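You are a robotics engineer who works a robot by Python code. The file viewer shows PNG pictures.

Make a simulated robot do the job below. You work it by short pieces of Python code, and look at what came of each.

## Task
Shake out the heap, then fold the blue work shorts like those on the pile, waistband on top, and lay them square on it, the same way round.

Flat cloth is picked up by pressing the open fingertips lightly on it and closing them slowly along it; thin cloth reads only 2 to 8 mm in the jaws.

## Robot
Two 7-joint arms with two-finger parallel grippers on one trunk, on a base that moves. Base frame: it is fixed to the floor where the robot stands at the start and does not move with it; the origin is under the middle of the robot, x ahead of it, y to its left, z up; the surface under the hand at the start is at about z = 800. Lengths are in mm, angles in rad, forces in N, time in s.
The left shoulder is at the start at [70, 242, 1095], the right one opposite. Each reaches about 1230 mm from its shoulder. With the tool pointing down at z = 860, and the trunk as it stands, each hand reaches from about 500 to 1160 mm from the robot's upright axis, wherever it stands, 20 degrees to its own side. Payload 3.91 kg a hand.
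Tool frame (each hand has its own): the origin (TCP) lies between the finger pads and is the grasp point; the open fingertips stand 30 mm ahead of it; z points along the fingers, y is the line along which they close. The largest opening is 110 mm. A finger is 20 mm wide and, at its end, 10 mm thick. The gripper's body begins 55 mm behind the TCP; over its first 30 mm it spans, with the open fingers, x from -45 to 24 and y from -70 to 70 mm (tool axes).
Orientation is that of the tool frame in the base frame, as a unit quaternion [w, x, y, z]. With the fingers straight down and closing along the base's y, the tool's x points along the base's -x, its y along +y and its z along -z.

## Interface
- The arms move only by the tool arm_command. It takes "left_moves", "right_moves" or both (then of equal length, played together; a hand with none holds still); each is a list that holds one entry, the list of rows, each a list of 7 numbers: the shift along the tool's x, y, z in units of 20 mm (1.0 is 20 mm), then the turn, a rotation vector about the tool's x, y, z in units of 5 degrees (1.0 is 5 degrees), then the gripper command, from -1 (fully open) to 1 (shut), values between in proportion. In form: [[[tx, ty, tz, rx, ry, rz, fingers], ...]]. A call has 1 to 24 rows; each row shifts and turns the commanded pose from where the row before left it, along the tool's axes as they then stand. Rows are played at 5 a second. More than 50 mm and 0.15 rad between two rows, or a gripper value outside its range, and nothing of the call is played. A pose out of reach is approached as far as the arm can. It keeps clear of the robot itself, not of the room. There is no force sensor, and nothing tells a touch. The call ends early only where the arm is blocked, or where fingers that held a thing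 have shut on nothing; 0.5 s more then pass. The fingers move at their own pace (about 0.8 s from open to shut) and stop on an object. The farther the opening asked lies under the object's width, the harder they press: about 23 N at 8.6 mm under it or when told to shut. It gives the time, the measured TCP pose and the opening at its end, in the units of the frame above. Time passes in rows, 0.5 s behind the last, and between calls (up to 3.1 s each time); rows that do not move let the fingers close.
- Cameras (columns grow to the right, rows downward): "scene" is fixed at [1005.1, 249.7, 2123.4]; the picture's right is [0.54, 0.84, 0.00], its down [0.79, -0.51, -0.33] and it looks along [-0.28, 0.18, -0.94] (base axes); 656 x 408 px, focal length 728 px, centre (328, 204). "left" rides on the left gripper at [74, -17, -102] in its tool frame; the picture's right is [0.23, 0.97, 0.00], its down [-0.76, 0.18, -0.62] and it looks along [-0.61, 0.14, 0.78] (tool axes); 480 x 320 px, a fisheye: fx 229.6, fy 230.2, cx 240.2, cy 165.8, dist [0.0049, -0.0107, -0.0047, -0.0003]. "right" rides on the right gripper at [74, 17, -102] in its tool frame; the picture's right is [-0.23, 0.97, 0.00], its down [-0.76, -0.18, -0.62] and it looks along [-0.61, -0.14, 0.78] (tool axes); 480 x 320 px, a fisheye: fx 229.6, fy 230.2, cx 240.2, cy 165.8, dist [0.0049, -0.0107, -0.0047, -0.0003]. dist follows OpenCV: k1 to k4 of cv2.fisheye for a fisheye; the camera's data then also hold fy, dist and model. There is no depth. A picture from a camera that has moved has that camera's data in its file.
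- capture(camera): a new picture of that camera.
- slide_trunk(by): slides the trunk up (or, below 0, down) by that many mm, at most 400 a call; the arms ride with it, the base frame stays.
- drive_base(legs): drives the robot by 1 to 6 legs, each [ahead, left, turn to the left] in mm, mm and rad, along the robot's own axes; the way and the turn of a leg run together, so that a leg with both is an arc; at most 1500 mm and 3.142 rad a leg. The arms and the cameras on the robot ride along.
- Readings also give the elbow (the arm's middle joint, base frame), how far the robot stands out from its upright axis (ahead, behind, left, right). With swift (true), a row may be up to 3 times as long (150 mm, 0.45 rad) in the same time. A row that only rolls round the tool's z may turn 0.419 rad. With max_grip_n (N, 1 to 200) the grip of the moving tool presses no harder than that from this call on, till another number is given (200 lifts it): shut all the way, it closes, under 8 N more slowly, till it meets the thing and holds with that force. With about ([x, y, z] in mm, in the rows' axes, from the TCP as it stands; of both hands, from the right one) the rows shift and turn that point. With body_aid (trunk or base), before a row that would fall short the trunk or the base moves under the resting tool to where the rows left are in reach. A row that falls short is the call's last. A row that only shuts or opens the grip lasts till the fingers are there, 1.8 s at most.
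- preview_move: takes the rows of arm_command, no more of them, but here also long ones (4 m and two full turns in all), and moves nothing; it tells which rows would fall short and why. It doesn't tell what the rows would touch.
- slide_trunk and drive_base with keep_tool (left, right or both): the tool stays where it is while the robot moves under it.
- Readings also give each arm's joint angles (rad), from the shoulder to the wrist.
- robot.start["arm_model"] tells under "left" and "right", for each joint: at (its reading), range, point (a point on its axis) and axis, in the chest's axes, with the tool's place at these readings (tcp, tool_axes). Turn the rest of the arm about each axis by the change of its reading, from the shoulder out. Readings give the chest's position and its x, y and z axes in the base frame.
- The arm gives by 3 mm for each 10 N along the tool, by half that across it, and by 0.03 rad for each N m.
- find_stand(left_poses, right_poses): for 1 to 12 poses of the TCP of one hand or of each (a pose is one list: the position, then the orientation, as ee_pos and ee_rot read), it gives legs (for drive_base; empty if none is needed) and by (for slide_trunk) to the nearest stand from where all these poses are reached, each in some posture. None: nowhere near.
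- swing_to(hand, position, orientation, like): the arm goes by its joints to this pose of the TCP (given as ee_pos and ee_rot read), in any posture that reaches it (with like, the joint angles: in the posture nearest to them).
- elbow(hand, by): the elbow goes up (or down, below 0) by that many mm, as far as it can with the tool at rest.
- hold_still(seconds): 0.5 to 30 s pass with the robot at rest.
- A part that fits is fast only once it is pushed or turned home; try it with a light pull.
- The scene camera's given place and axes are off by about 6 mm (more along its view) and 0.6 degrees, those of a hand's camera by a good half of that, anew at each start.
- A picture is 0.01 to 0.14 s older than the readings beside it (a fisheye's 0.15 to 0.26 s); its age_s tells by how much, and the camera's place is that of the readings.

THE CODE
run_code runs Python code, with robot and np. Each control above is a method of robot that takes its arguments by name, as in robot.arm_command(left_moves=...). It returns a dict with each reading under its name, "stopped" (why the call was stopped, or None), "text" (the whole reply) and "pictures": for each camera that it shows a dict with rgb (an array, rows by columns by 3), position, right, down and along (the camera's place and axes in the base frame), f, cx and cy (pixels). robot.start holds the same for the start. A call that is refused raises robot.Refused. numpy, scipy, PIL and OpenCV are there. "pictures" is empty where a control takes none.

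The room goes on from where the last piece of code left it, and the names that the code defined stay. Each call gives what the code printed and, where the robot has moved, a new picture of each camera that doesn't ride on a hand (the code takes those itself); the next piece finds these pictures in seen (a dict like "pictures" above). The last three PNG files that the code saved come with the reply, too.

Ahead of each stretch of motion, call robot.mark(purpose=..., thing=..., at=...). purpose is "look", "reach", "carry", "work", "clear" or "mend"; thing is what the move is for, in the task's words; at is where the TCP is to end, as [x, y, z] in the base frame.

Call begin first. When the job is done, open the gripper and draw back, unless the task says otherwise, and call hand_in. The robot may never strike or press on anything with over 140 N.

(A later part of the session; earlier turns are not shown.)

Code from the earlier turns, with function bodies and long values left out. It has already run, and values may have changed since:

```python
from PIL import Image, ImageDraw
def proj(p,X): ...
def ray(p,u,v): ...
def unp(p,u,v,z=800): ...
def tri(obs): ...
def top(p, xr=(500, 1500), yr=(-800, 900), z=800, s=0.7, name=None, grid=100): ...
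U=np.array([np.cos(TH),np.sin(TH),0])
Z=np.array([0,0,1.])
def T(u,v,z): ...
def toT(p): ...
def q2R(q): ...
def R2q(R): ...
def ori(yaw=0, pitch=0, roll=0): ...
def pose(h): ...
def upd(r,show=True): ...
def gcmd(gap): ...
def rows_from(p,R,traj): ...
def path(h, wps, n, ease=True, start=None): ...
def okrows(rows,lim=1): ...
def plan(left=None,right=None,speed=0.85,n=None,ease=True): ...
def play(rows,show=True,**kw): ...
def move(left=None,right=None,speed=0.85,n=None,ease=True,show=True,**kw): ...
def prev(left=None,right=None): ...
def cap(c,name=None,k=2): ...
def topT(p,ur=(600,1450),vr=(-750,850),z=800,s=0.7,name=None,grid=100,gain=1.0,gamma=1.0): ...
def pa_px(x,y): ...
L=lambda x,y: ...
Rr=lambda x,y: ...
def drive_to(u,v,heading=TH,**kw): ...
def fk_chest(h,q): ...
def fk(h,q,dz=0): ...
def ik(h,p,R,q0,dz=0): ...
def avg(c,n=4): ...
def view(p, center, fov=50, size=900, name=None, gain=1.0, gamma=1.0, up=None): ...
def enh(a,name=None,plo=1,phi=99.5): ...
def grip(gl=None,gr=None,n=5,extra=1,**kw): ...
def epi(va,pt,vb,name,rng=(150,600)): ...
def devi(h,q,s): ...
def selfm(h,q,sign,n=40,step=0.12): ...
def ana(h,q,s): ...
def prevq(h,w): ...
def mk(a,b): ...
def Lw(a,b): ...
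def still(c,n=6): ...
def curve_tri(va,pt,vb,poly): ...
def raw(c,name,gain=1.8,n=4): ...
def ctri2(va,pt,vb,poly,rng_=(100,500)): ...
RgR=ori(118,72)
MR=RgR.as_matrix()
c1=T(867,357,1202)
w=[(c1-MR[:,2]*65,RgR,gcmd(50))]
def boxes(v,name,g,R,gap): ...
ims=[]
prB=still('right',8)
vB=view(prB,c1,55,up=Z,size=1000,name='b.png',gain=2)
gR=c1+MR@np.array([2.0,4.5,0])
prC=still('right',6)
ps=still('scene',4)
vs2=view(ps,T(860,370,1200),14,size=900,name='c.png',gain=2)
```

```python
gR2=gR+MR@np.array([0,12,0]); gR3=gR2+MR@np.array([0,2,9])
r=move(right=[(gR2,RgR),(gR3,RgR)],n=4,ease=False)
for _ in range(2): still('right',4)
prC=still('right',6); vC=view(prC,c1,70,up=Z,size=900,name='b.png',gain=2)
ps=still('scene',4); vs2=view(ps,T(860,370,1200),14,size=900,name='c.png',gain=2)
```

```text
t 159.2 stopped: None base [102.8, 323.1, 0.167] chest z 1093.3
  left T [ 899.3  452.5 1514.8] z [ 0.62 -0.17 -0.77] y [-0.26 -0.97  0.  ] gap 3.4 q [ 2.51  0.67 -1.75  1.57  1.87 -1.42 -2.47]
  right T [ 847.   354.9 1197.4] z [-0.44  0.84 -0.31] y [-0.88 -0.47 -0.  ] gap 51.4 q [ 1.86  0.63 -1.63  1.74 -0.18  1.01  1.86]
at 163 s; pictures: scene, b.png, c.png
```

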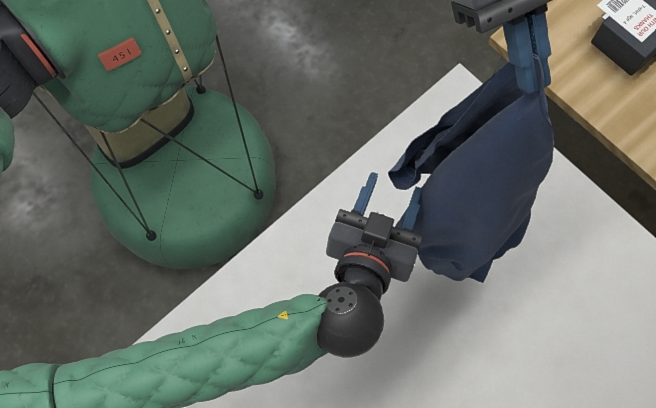

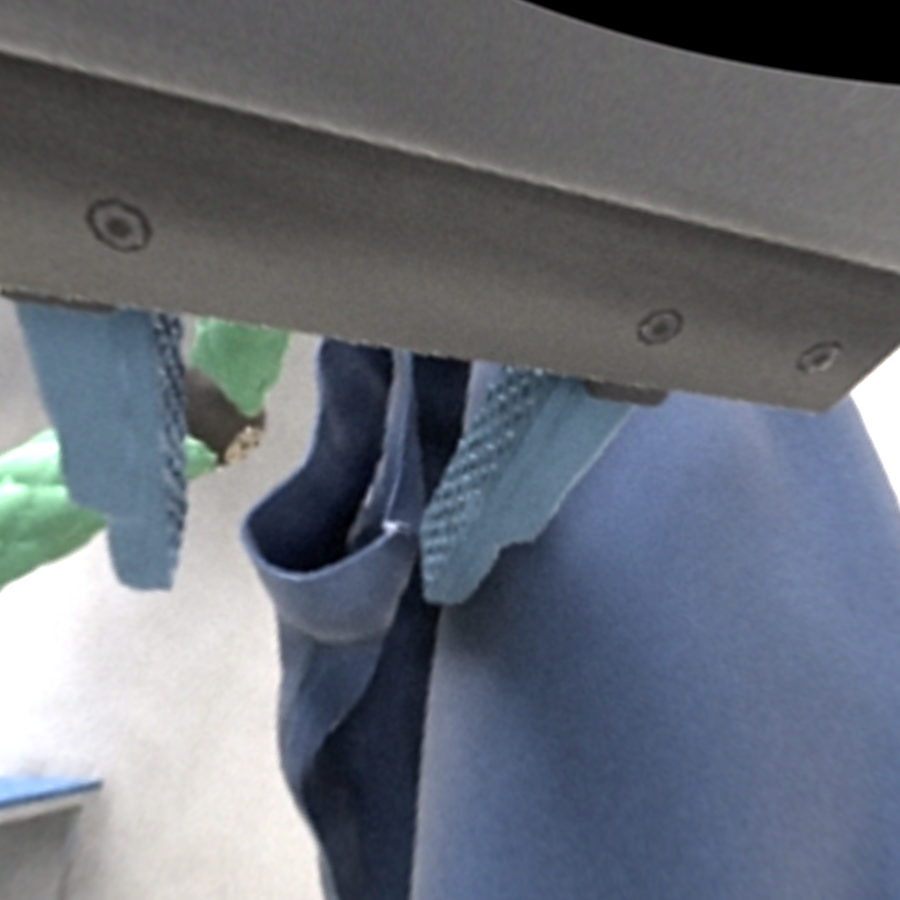

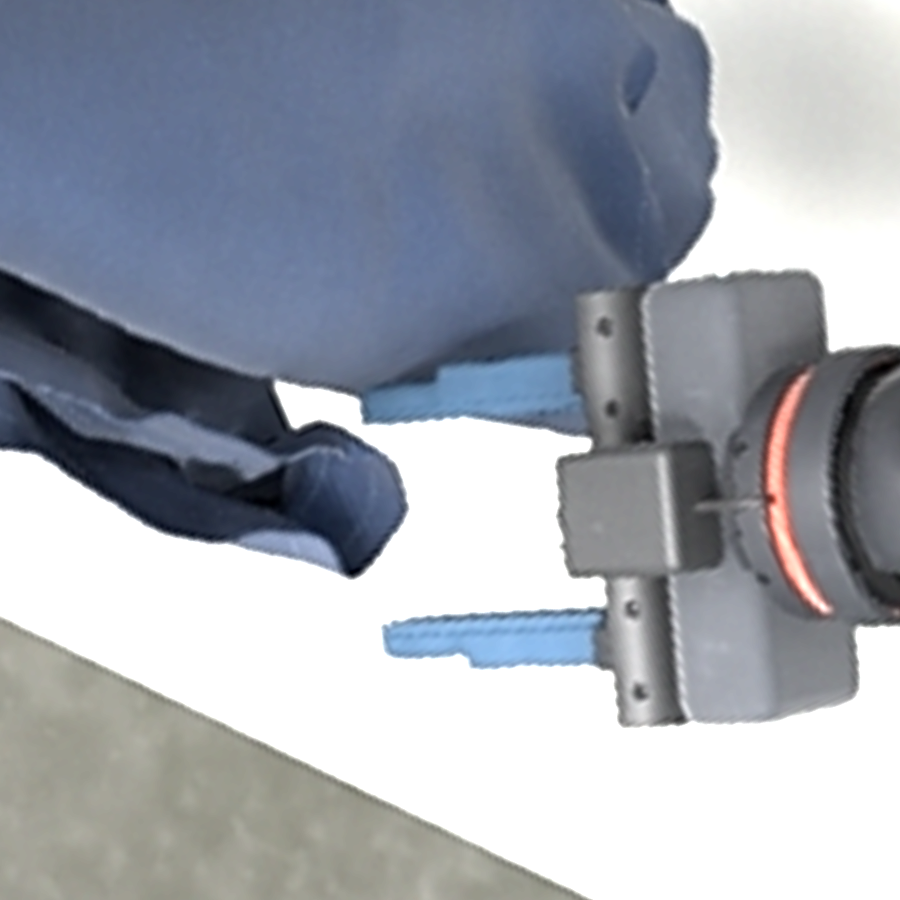

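```python
gR4=gR3+MR@np.array([0,4,30])
r=move(right=[(gR4,RgR)],n=3,ease=False)
prC=still('right',3); vC=view(prC,gR4,70,up=Z,size=900,name='b.png',gain=2)
ps=still('scene',3); vs2=view(ps,T(850,380,1200),14,size=900,name='c.png',gain=2)
```

```text
t 164.0 stopped: None base [102.8, 323.1, 0.167] chest z 1093.3
  left T [ 899.2  452.5 1514.8] z [ 0.62 -0.17 -0.77] y [-0.26 -0.97  0.  ] gap 3.4 q [ 2.51  0.67 -1.75  1.57  1.87 -1.42 -2.47]
  right T [ 828.9  378.8 1188.4] z [-0.44  0.84 -0.31] y [-0.88 -0.47 -0.  ] gap 51.4 q [ 1.85  0.6  -1.63  1.78 -0.19  0.95  1.87]
at 167 s; pictures: scene, b.png, c.png
```

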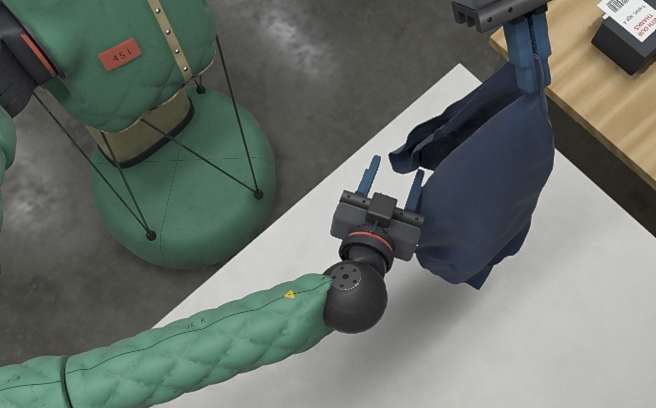

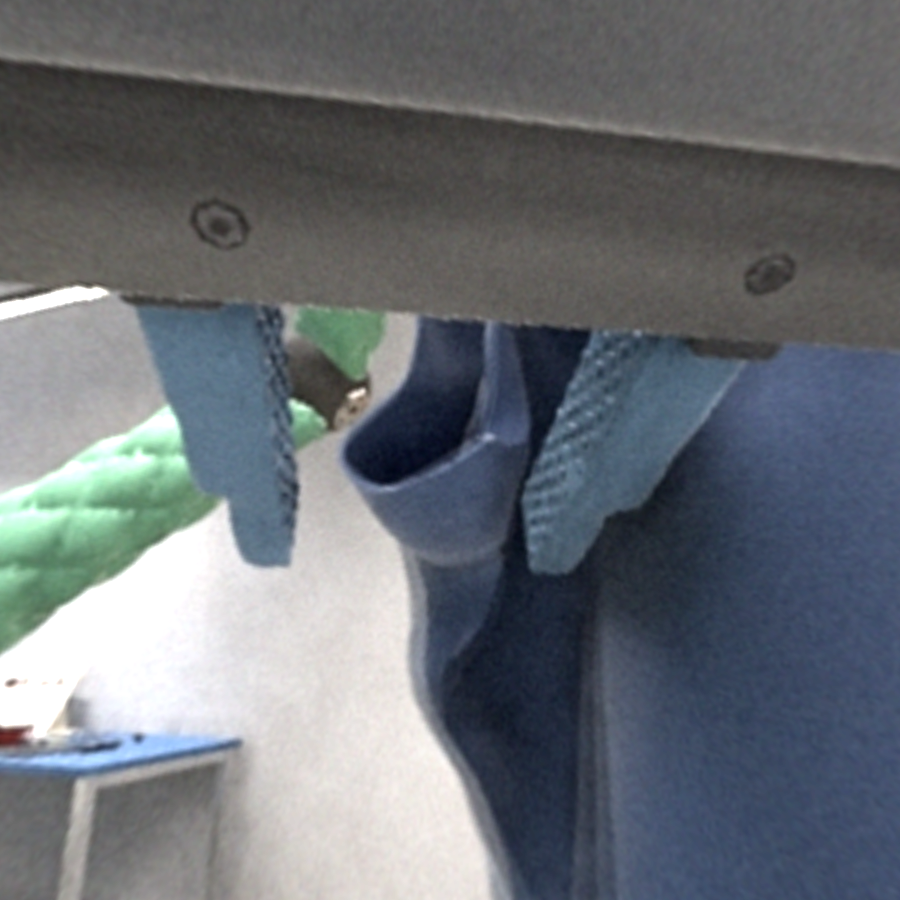

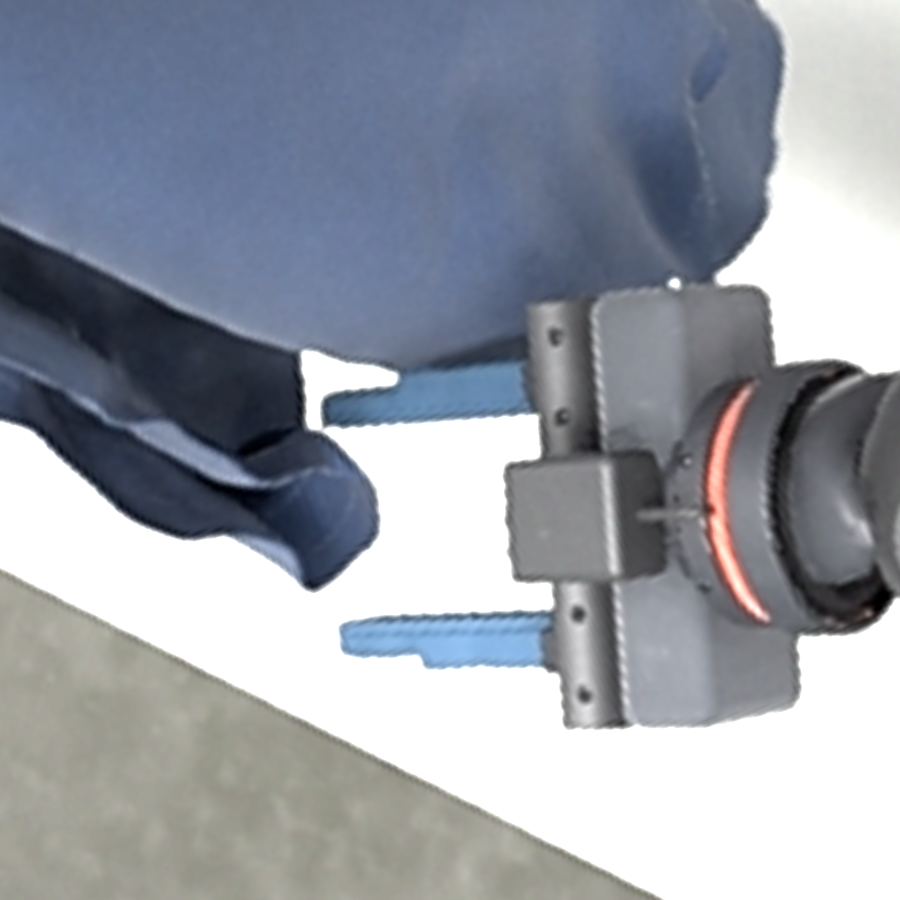

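```python
for _ in range(3): still('right',4)
prC=still('right',6); vC=view(prC,gR4,70,up=Z,size=900,name='b.png',gain=2)
ps=still('scene',4); vs2=view(ps,T(850,380,1200),14,size=900,name='c.png',gain=2)
for nm,a,b in[('left rim',(343,460),(315,588)),('right rim',(490,437),(340,450)),('bottom',(392,488),(376,530))]:
    X,e=tri([(vC,*a),(vs2,*b)]); print(nm,np.round(toT(X)),np.round(MR.T@(X-gR4)),e)
```

```text
left rim [ 796.  402. 1196.] [-19.  19.  32.] [array([9.7, 0.9]), array([0.9, 8.7])]
right rim [ 834.  409. 1200.] [-19. -17.  20.] [array([14.7,  1.1]), array([-1.5, 13. ])]
bottom [ 814.  395. 1185.] [-4.  6. 21.] [array([16.7,  1.4]), array([ 0.4, 13.6])]
at 167 s; pictures: b.png, c.png
```

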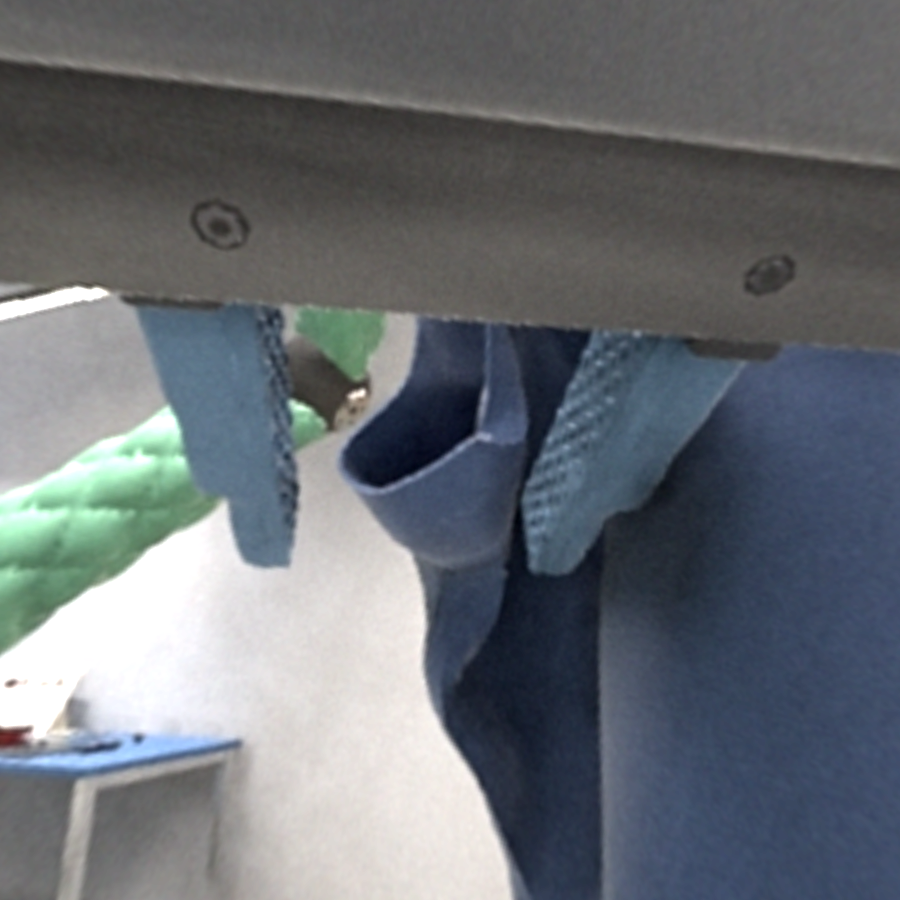

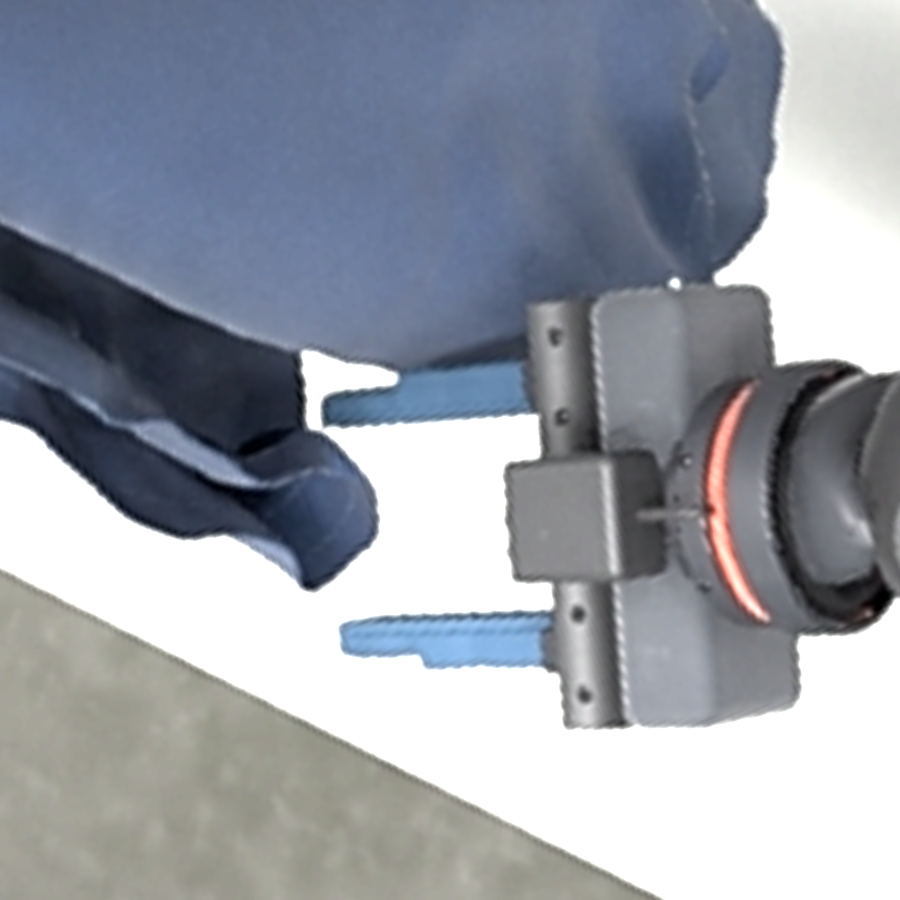

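```python
RgR2=ori(96,72); gR5=T(821,398,1201)
robot.mark(purpose='reach',thing='free waistband corner of the shorts',at=gR5.tolist())
r=move(right=[(gR5,RgR2)],n=5,ease=True)
for _ in range(2): still('right',4)
prC=still('right',3); vC=view(prC,gR5,70,up=Z,size=900,name='b.png',gain=2)
ps=still('scene',3); vs2=view(ps,T(850,380,1200),14,size=900,name='c.png',gain=2)
```

```text
t 169.4 stopped: None base [102.8, 323.1, 0.167] chest z 1093.3
  left T [ 899.2  452.3 1514.9] z [ 0.62 -0.17 -0.77] y [-0.26 -0.97  0.  ] gap 3.4 q [ 2.51  0.67 -1.75  1.57  1.87 -1.42 -2.47]
  right T [ 820.7  398.3 1201.1] z [-0.1   0.95 -0.3 ] y [-0.99 -0.11  0.  ] gap 51.4 q [ 1.99  0.65 -1.75  1.94 -0.25  0.49  2.08]
at 172 s; pictures: scene, b.png, c.png
```

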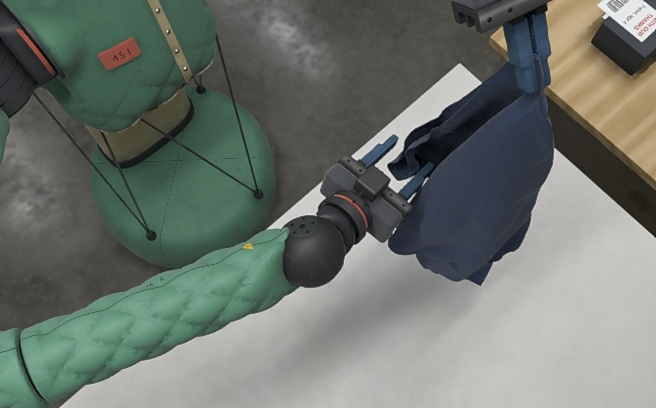

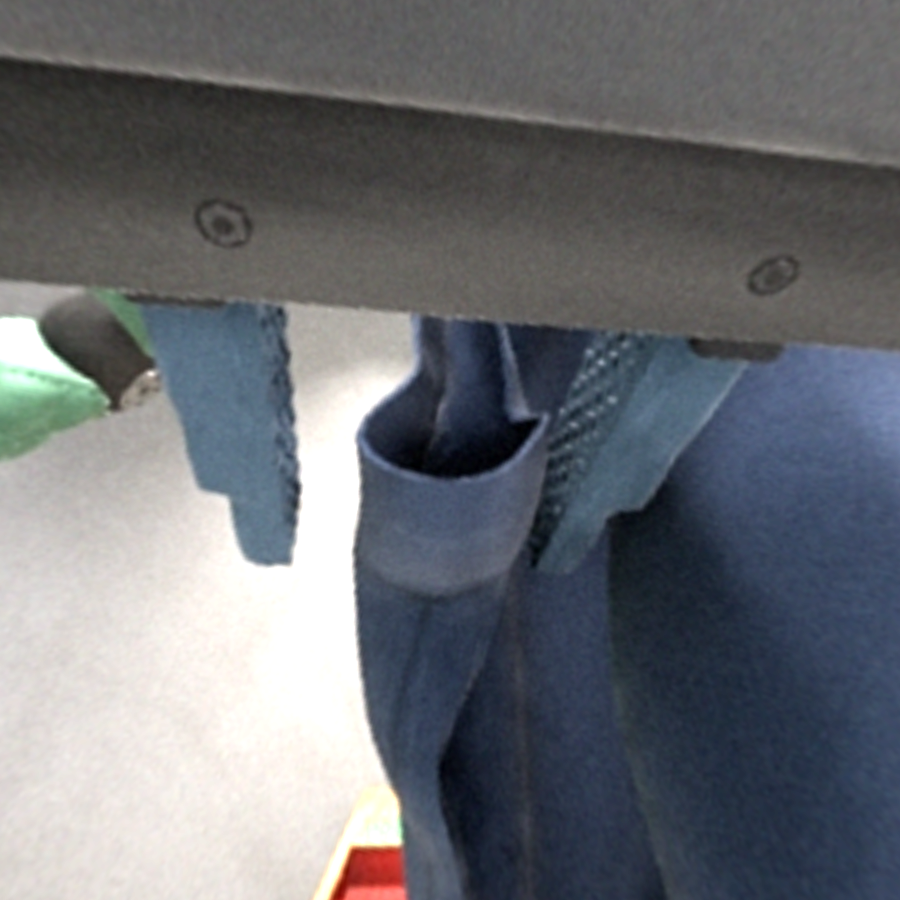

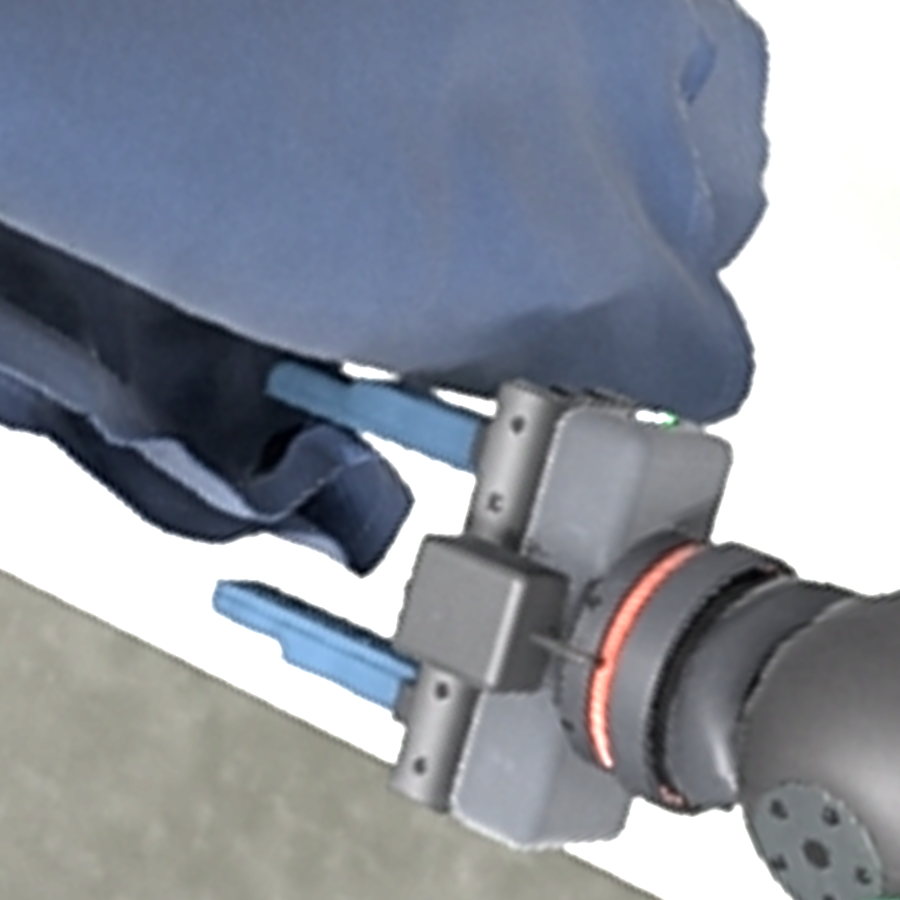

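```python
wl=[(T(880,530,1490),ori(-135,-5)),(T(860,617,1420),ori(-90,22))]
wr=[(T(835,310,1300),ori(92,50)),(T(860,283,1420),ori(90,22))]
rr=prev(left=wl,right=wr)
robot.mark(purpose='work',thing='shake out the shorts: spread the waistband',at=wl[-1][0].tolist())
r=grip(gr=1,n=3,extra=1)
if 'every row' in rr['text'] and 0.8<r['right_finger_gap']<9:
    r=move(left=wl,right=wr,speed=0.65)
raw('left','a.png'); raw('right','b.png'); ps=still('scene',4); vs=view(ps,T(860,450,1300),32,name='c.png',gain=2)
```

```text
every row is in reach
t 174.2 stopped: None base [102.8, 323.1, 0.167] chest z 1093.3
  left T [ 899.3  452.3 1514.9] z [ 0.62 -0.17 -0.77] y [-0.26 -0.97  0.  ] gap 3.4 q [ 2.51  0.67 -1.75  1.57  1.87 -1.42 -2.47]
  right T [ 821.1  397.6 1200.8] z [-0.11  0.95 -0.3 ] y [-0.99 -0.11  0.01] gap 3.4 q [ 2.    0.65 -1.75  1.94 -0.25  0.49  2.09]
t 180.4 stopped: None base [102.8, 323.1, 0.167] chest z 1094.6
  left T [ 860.8  615.7 1420.4] z [-0.   -0.37 -0.93] y [ 1. -0.  0.] gap 3.4 q [ 2.56  0.85 -2.04  1.49  2.48 -1.7  -0.89]
  right T [ 859.2  283.6 1420.6] z [ 0.    0.37 -0.93] y [-1. -0. -0.] gap 3.4 q [ 2.58  0.44 -2.06  1.49 -0.47  1.4   2.43]
at 187 s; pictures: scene, a.png, b.png, c.png
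```

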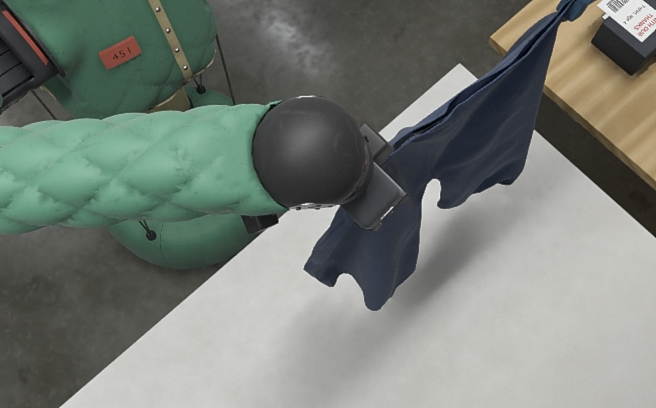

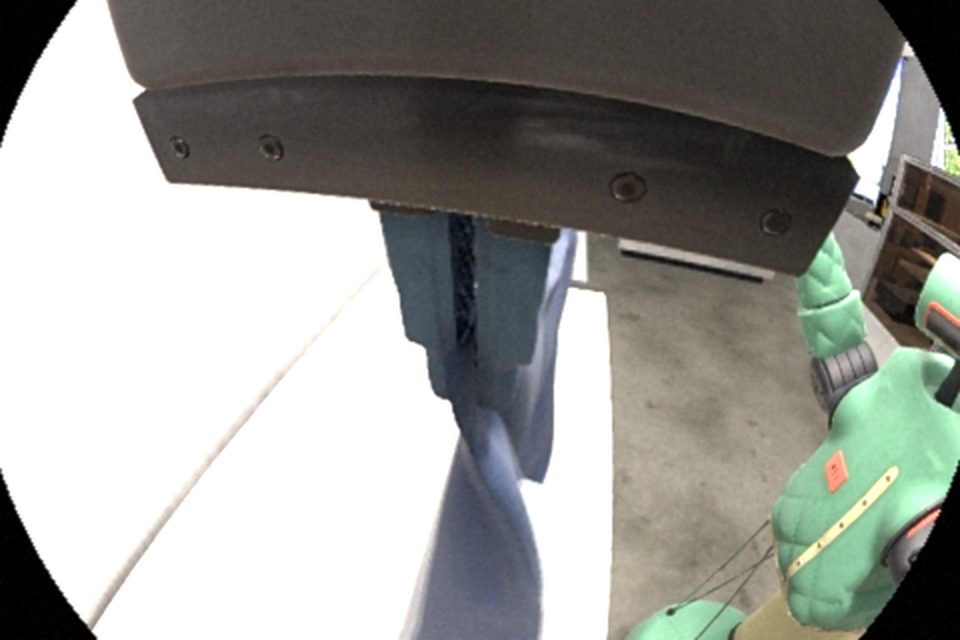

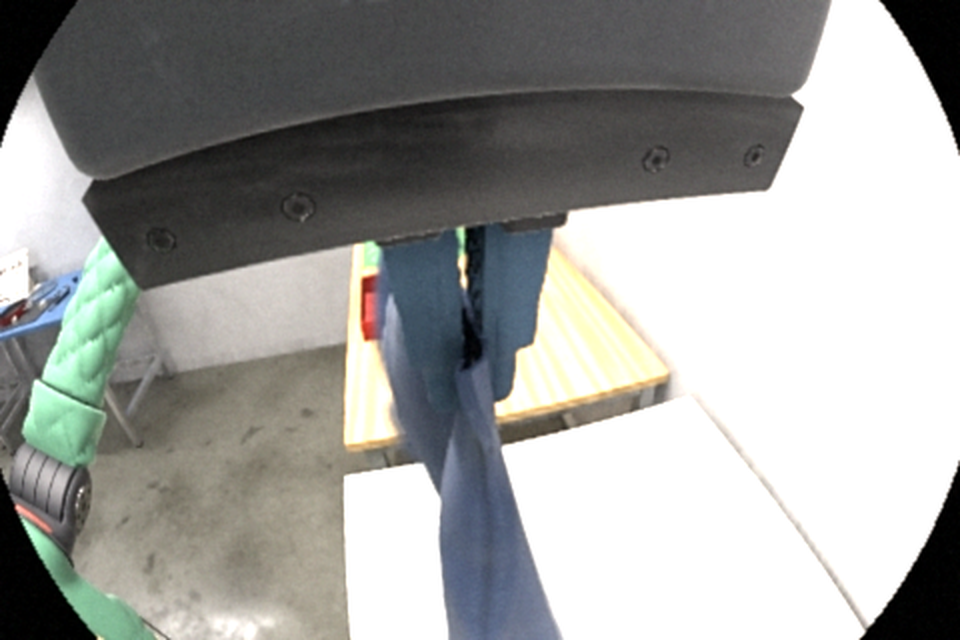

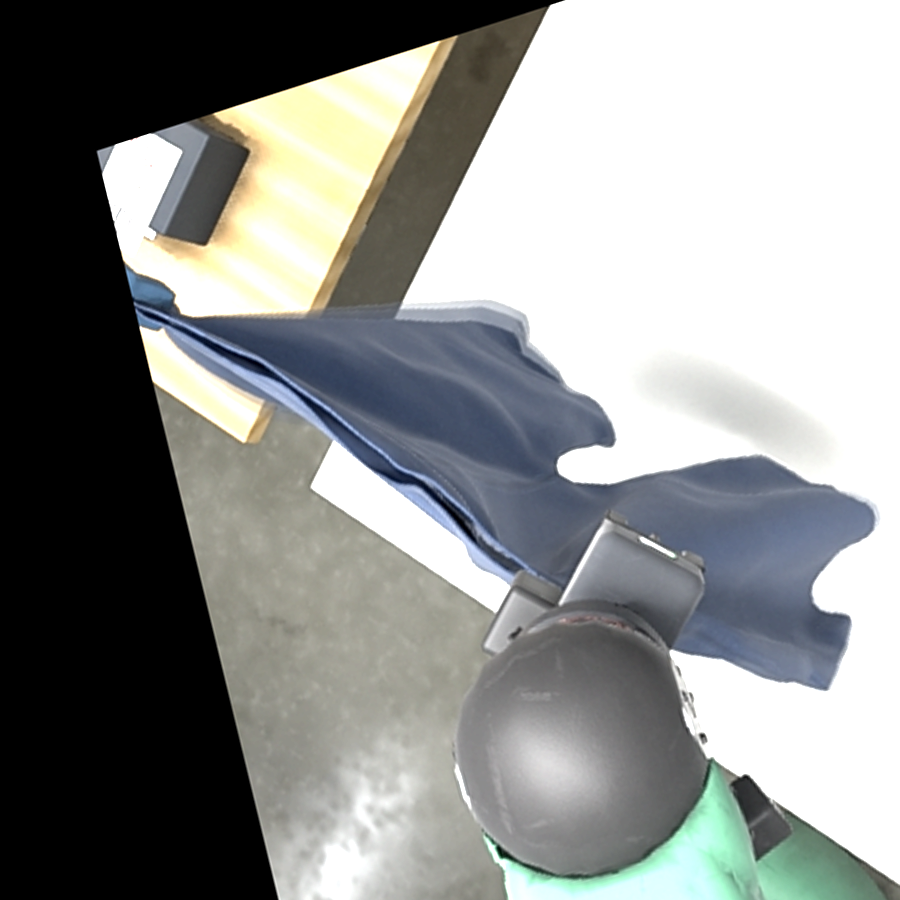

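```python
wl=[(T(860,623,1385),ori(-90,0))]; wr=[(T(860,277,1385),ori(90,0))]
rr=prev(left=wl,right=wr)
robot.mark(purpose='work',thing='shake out the shorts',at=wl[0][0].tolist())
if 'every row' in rr['text']:
    r=move(left=wl,right=wr,speed=0.7)
    offs=[(25,80),(25,80),(-10,-15),(-10,-15),(25,80),(25,80),(-10,-15),(-10,-15),(25,80),(25,80),(0,0),(0,0)]
    rows={}
    for h,w in(('left',wl),('right',wr)):
        rows[h]=rows_from(*pose(h),[(w[0][0]+a*U+b*Z,w[0][1],1.0) for a,b in offs])
    tx=robot.preview_move(left_moves=[rows['left']],right_moves=[rows['right']])['text']; print(tx)
    if 'every row' in tx: r=play(rows,swift=True)
for _ in range(4): still('scene',3)
ps=still('scene',3); vs=view(ps,T(860,450,1250),34,name='c.png',gain=2); raw('left','a.png'); raw('right','b.png');
```

```text
every row is in reach
t 188.2 stopped: None base [102.8, 323.1, 0.167] chest z 1093.6
  left T [ 858.8  621.4 1385.8] z [ 0. -0. -1.] y [1.   0.01 0.  ] gap 3.4 q [ 2.62  0.77 -2.14  1.56  2.26 -1.81 -0.9 ]
  right T [ 859.7  277.3 1385.3] z [ 0.    0.01 -1.  ] y [-1.  0. -0.] gap 3.4 q [ 2.63  0.32 -2.17  1.48 -0.6   1.58  2.42]
every row is in reach
t 191.8 stopped: None base [102.9, 323.1, 0.167] chest z 1093.8
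  left T [ 861.3  621.3 1384.7] z [-0.  0. -1.] y [ 1.   -0.01 -0.  ] gap 3.4 q [ 2.61  0.77 -2.14  1.56  2.25 -1.81 -0.91]
  right T [ 860.7  276.  1384.2] z [-0. -0. -1.] y [-1. -0.  0.] gap 3.4 q [ 2.62  0.31 -2.17  1.48 -0.6   1.59  2.42]
at 199 s; pictures: scene, c.png, a.png, b.png
```

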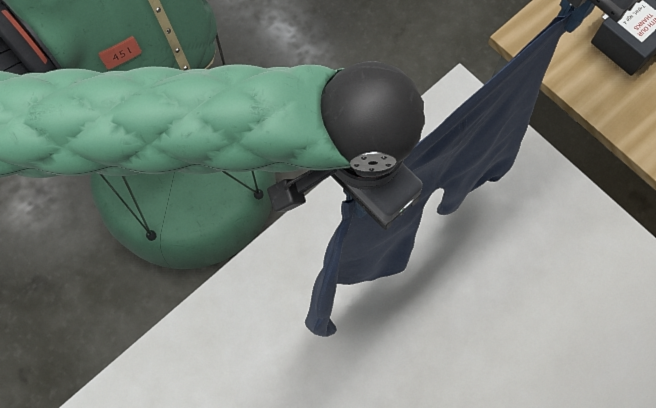

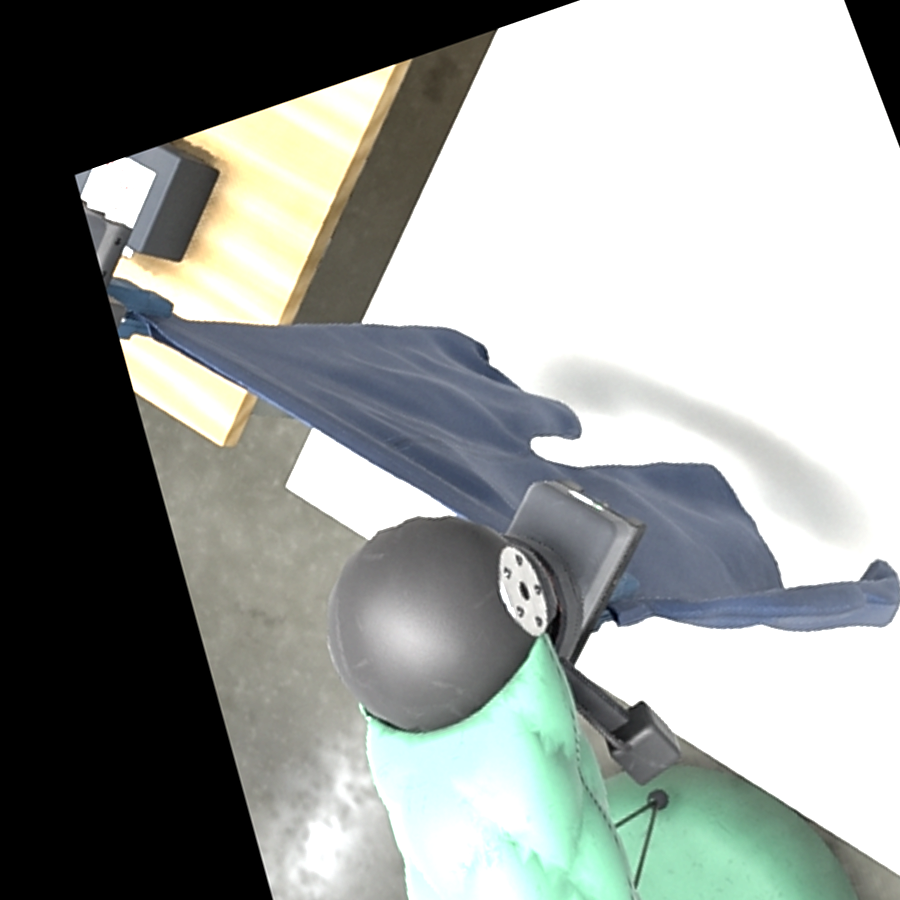

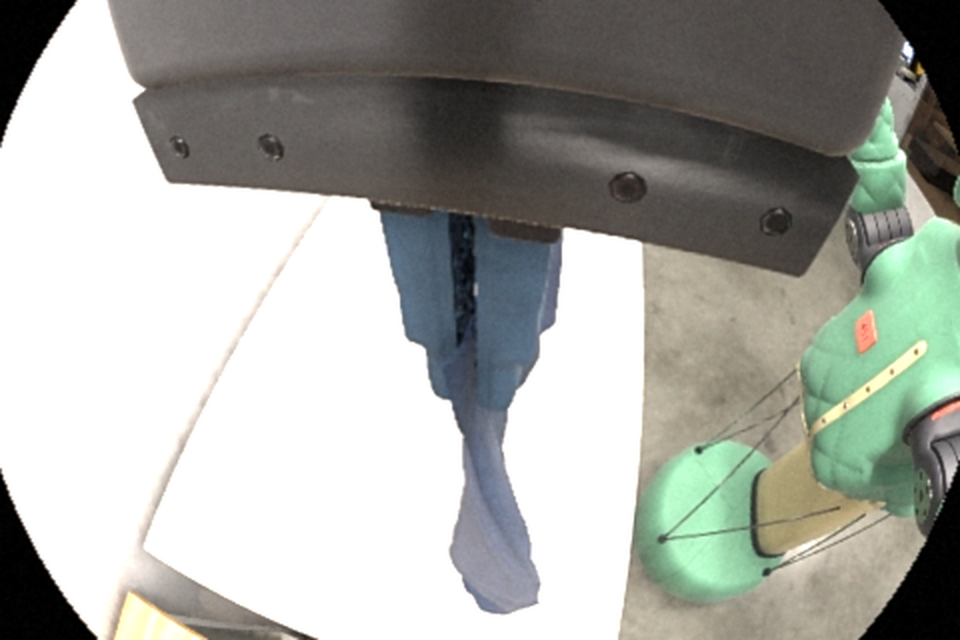

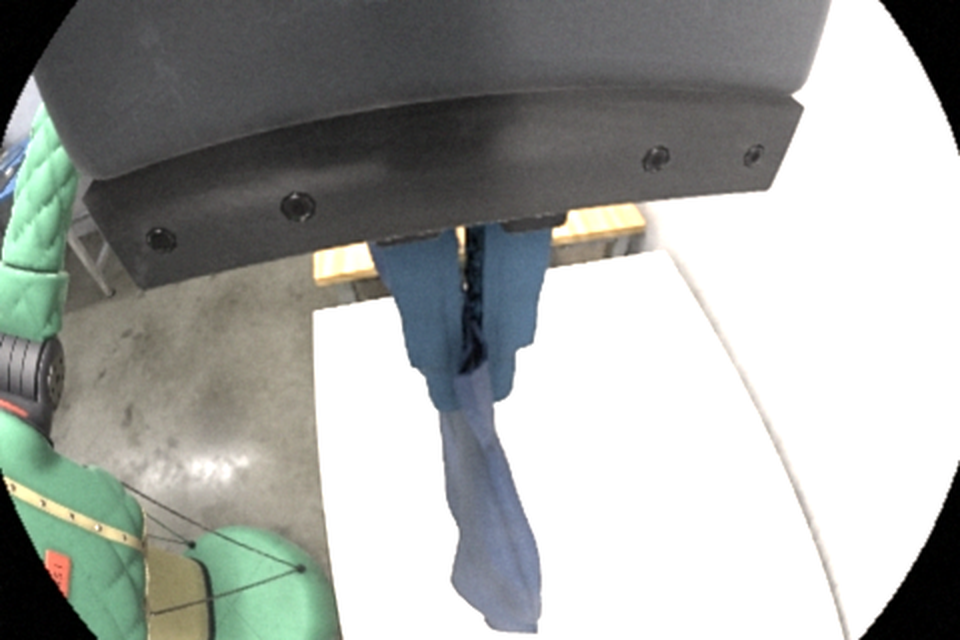

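```python
robot.mark(purpose='carry',thing='lay the blue work shorts flat on the table',at=T(1070,623,840).tolist())
r=drive_to(105,395)
pts=[(640,1375),(580,1290),(585,1130),(720,1090),(900,965),(1030,862),(1070,840)]
wl=[(T(u,623,z),ori(-90,0)) for u,z in pts]; wr=[(T(u,277,z),ori(90,0)) for u,z in pts]
rr=prev(left=wl,right=wr)
if 'every row' in rr['text']:
    r=move(left=wl[:3],right=wr[:3],speed=0.7)
    print(r['left_elbow'],r['right_elbow'])
ps=still('scene',3); raw('left','a.png'); raw('right','b.png');
```

```text
leg [-52.79879342843836, 94.47904227571297, 0.007532925199432938]
t 200.9 stopped: None base [29.2, 402.2, 0.177] chest z 1093.8
  left T [ 806.4  722.9 1384.5] z [-0.  0. -1.] y [ 1.  0. -0.] gap 3.4 q [ 2.61  0.77 -2.14  1.56  2.25 -1.81 -0.91]
  right T [ 808.   377.6 1384.5] z [-0. -0. -1.] y [-1.   -0.01  0.  ] gap 3.4 q [ 2.62  0.31 -2.17  1.48 -0.6   1.59  2.42]
every row is in reach
t 205.3 stopped: None base [29.4, 401.9, 0.177] chest z 1093.7
  left T [ 584.8  622.1 1130.3] z [ 0.  0. -1.] y [1. 0. 0.] gap 3.4 q [ 2.53  1.01 -2.07  2.37  2.14 -1.49 -0.36]
  right T [ 584.2  277.2 1129.9] z [ 0.  0. -1.] y [-1.  0. -0.] gap 3.4 q [ 2.64  0.69 -2.18  2.33 -0.86  1.23  2.83]
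[176.0, 1123.0, 1342.0] [426.0, -99.0, 1467.0]
at 212 s; pictures: scene, a.png, b.png
```

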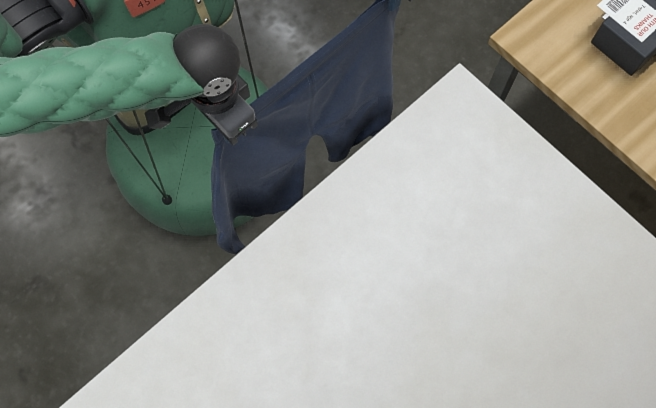

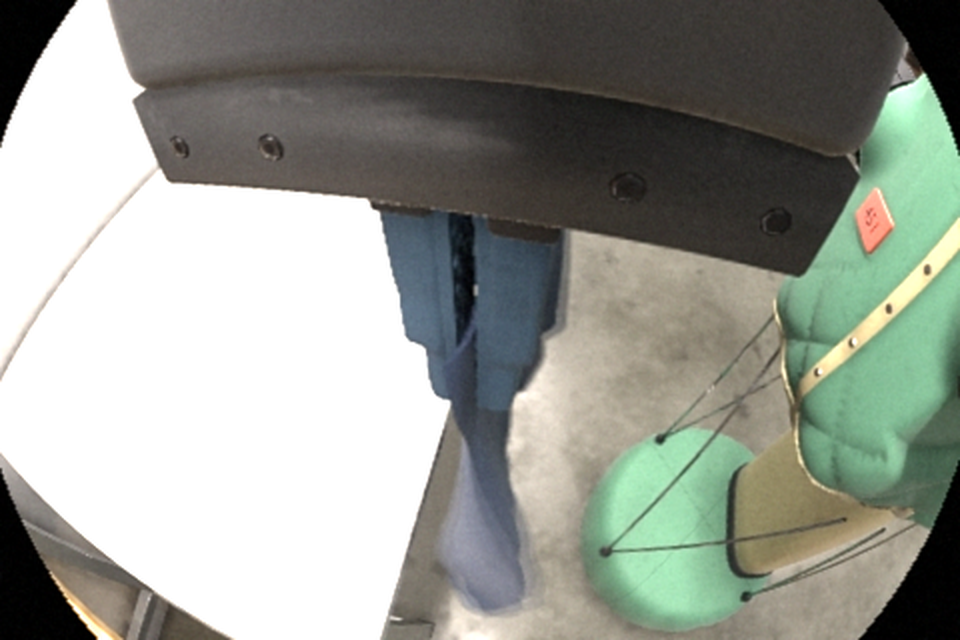

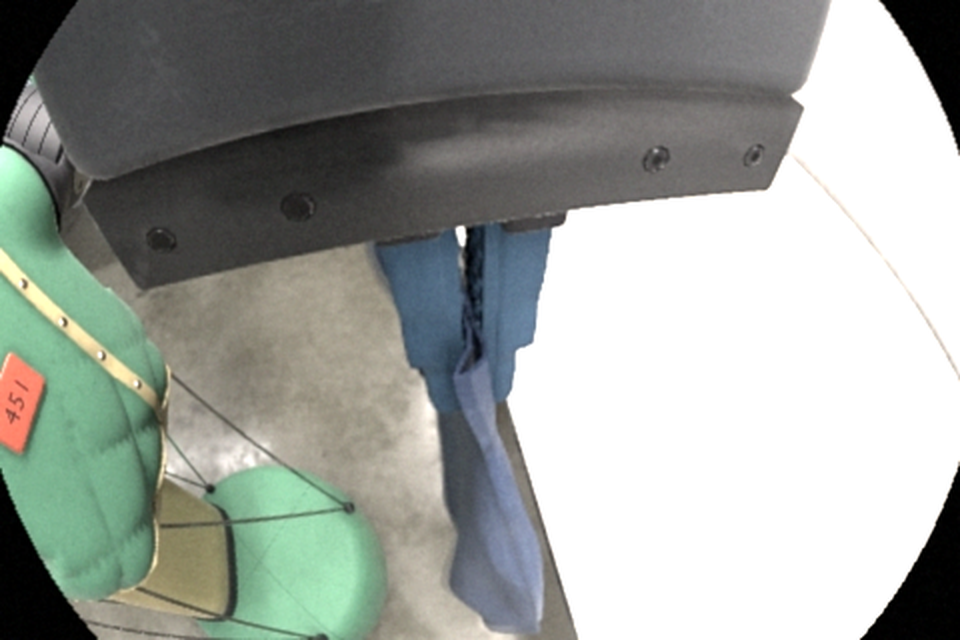

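```python
pts=[(600,-30,1115),(700,-5,1085),(800,5,1020)]
wl=[(T(u,623+d,z),ori(-90,0)) for u,d,z in pts]; wr=[(T(u,277+d,z),ori(90,0)) for u,d,z in pts]
r=move(left=wl,right=wr,speed=0.6)
ps=still('scene',3); topT(ps,ur=(500,1250),vr=(50,850),s=1.2,name='c.png',gain=1.25,gamma=0.7); raw('left','a.png'); raw('right','b.png');
```

```text
t 217.4 stopped: None base [29.4, 401.9, 0.177] chest z 1093.6
  left T [ 798.8  626.1 1020.5] z [ 0.  0. -1.] y [ 1. -0.  0.] gap 3.4 q [ 2.24  0.83 -2.17  2.    1.94 -1.34 -0.58]
  right T [ 799.4  281.5 1019.8] z [ 0. -0. -1.] y [-1. -0. -0.] gap 3.4 q [ 2.33  0.55 -2.28  1.97 -1.05  1.14  2.64]
at 221 s; pictures: scene, c.png, a.png, b.png
```

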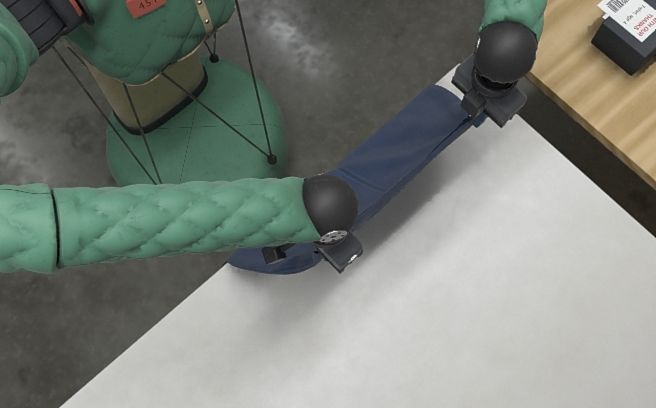

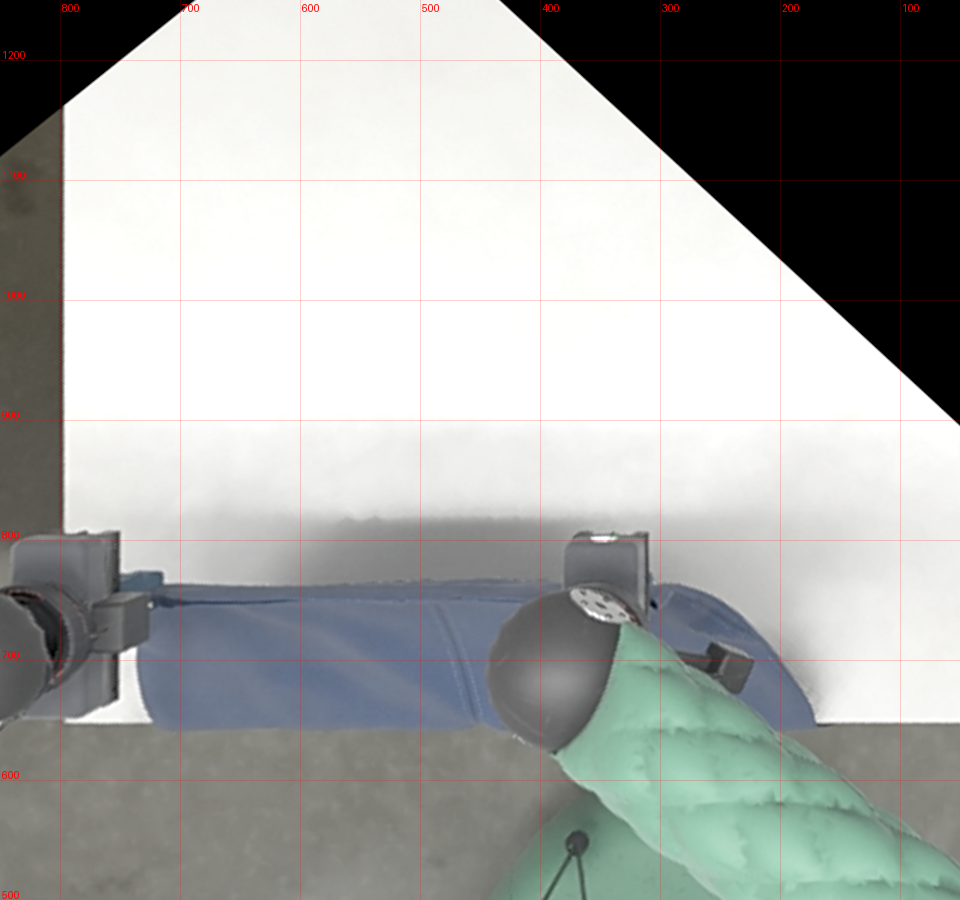

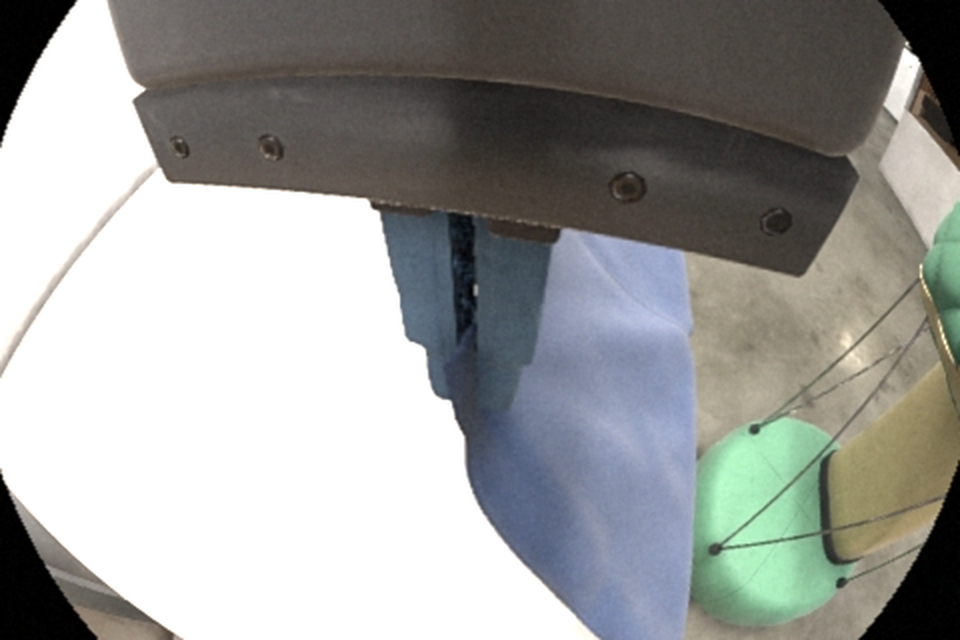

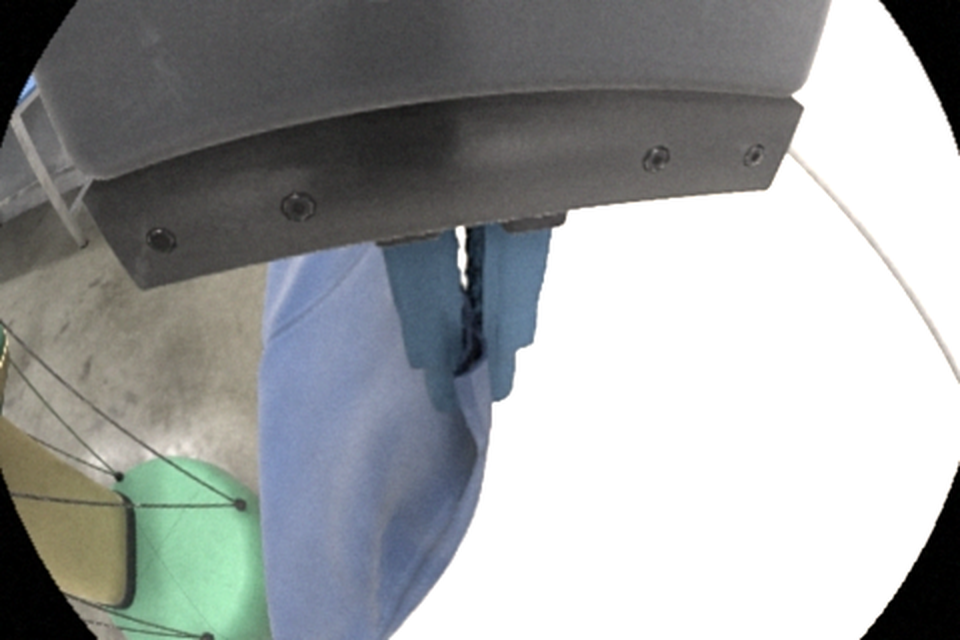

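```python
pts=[(930,925,10),(1040,858,18),(1085,842,20)]
wl=[(T(u,625,z),ori(-90,0,-a)) for u,z,a in pts]; wr=[(T(u,279,z),ori(90,0,a)) for u,z,a in pts]
rr=prev(left=wl,right=wr)
robot.mark(purpose='carry',thing='lay the blue work shorts flat on the table',at=wl[-1][0].tolist())
if 'every row' in rr['text']: r=move(left=wl,right=wr,speed=0.55)
ps=still('scene',4); topT(ps,ur=(500,1250),vr=(50,850),s=1.2,name='c.png',gain=1.25,gamma=0.7); raw('left','a.png'); raw('right','b.png');
```

```text
every row is in reach
t 224.4 stopped: None base [29.3, 401.9, 0.177] chest z 1092.9
  left T [1086.5  622.9  842.5] z [-0.34 -0.   -0.94] y [ 0.94 -0.   -0.34] gap 3.4 q [ 1.74  0.36 -2.14  0.92  2.16 -1.59 -1.15]
  right T [1085.3  278.4  842. ] z [-0.34 -0.   -0.94] y [-0.94  0.    0.34] gap 3.4 q [ 1.75  0.22 -2.19  0.88 -0.88  1.56  2.07]
at 225 s; pictures: scene, c.png, a.png, b.png
```

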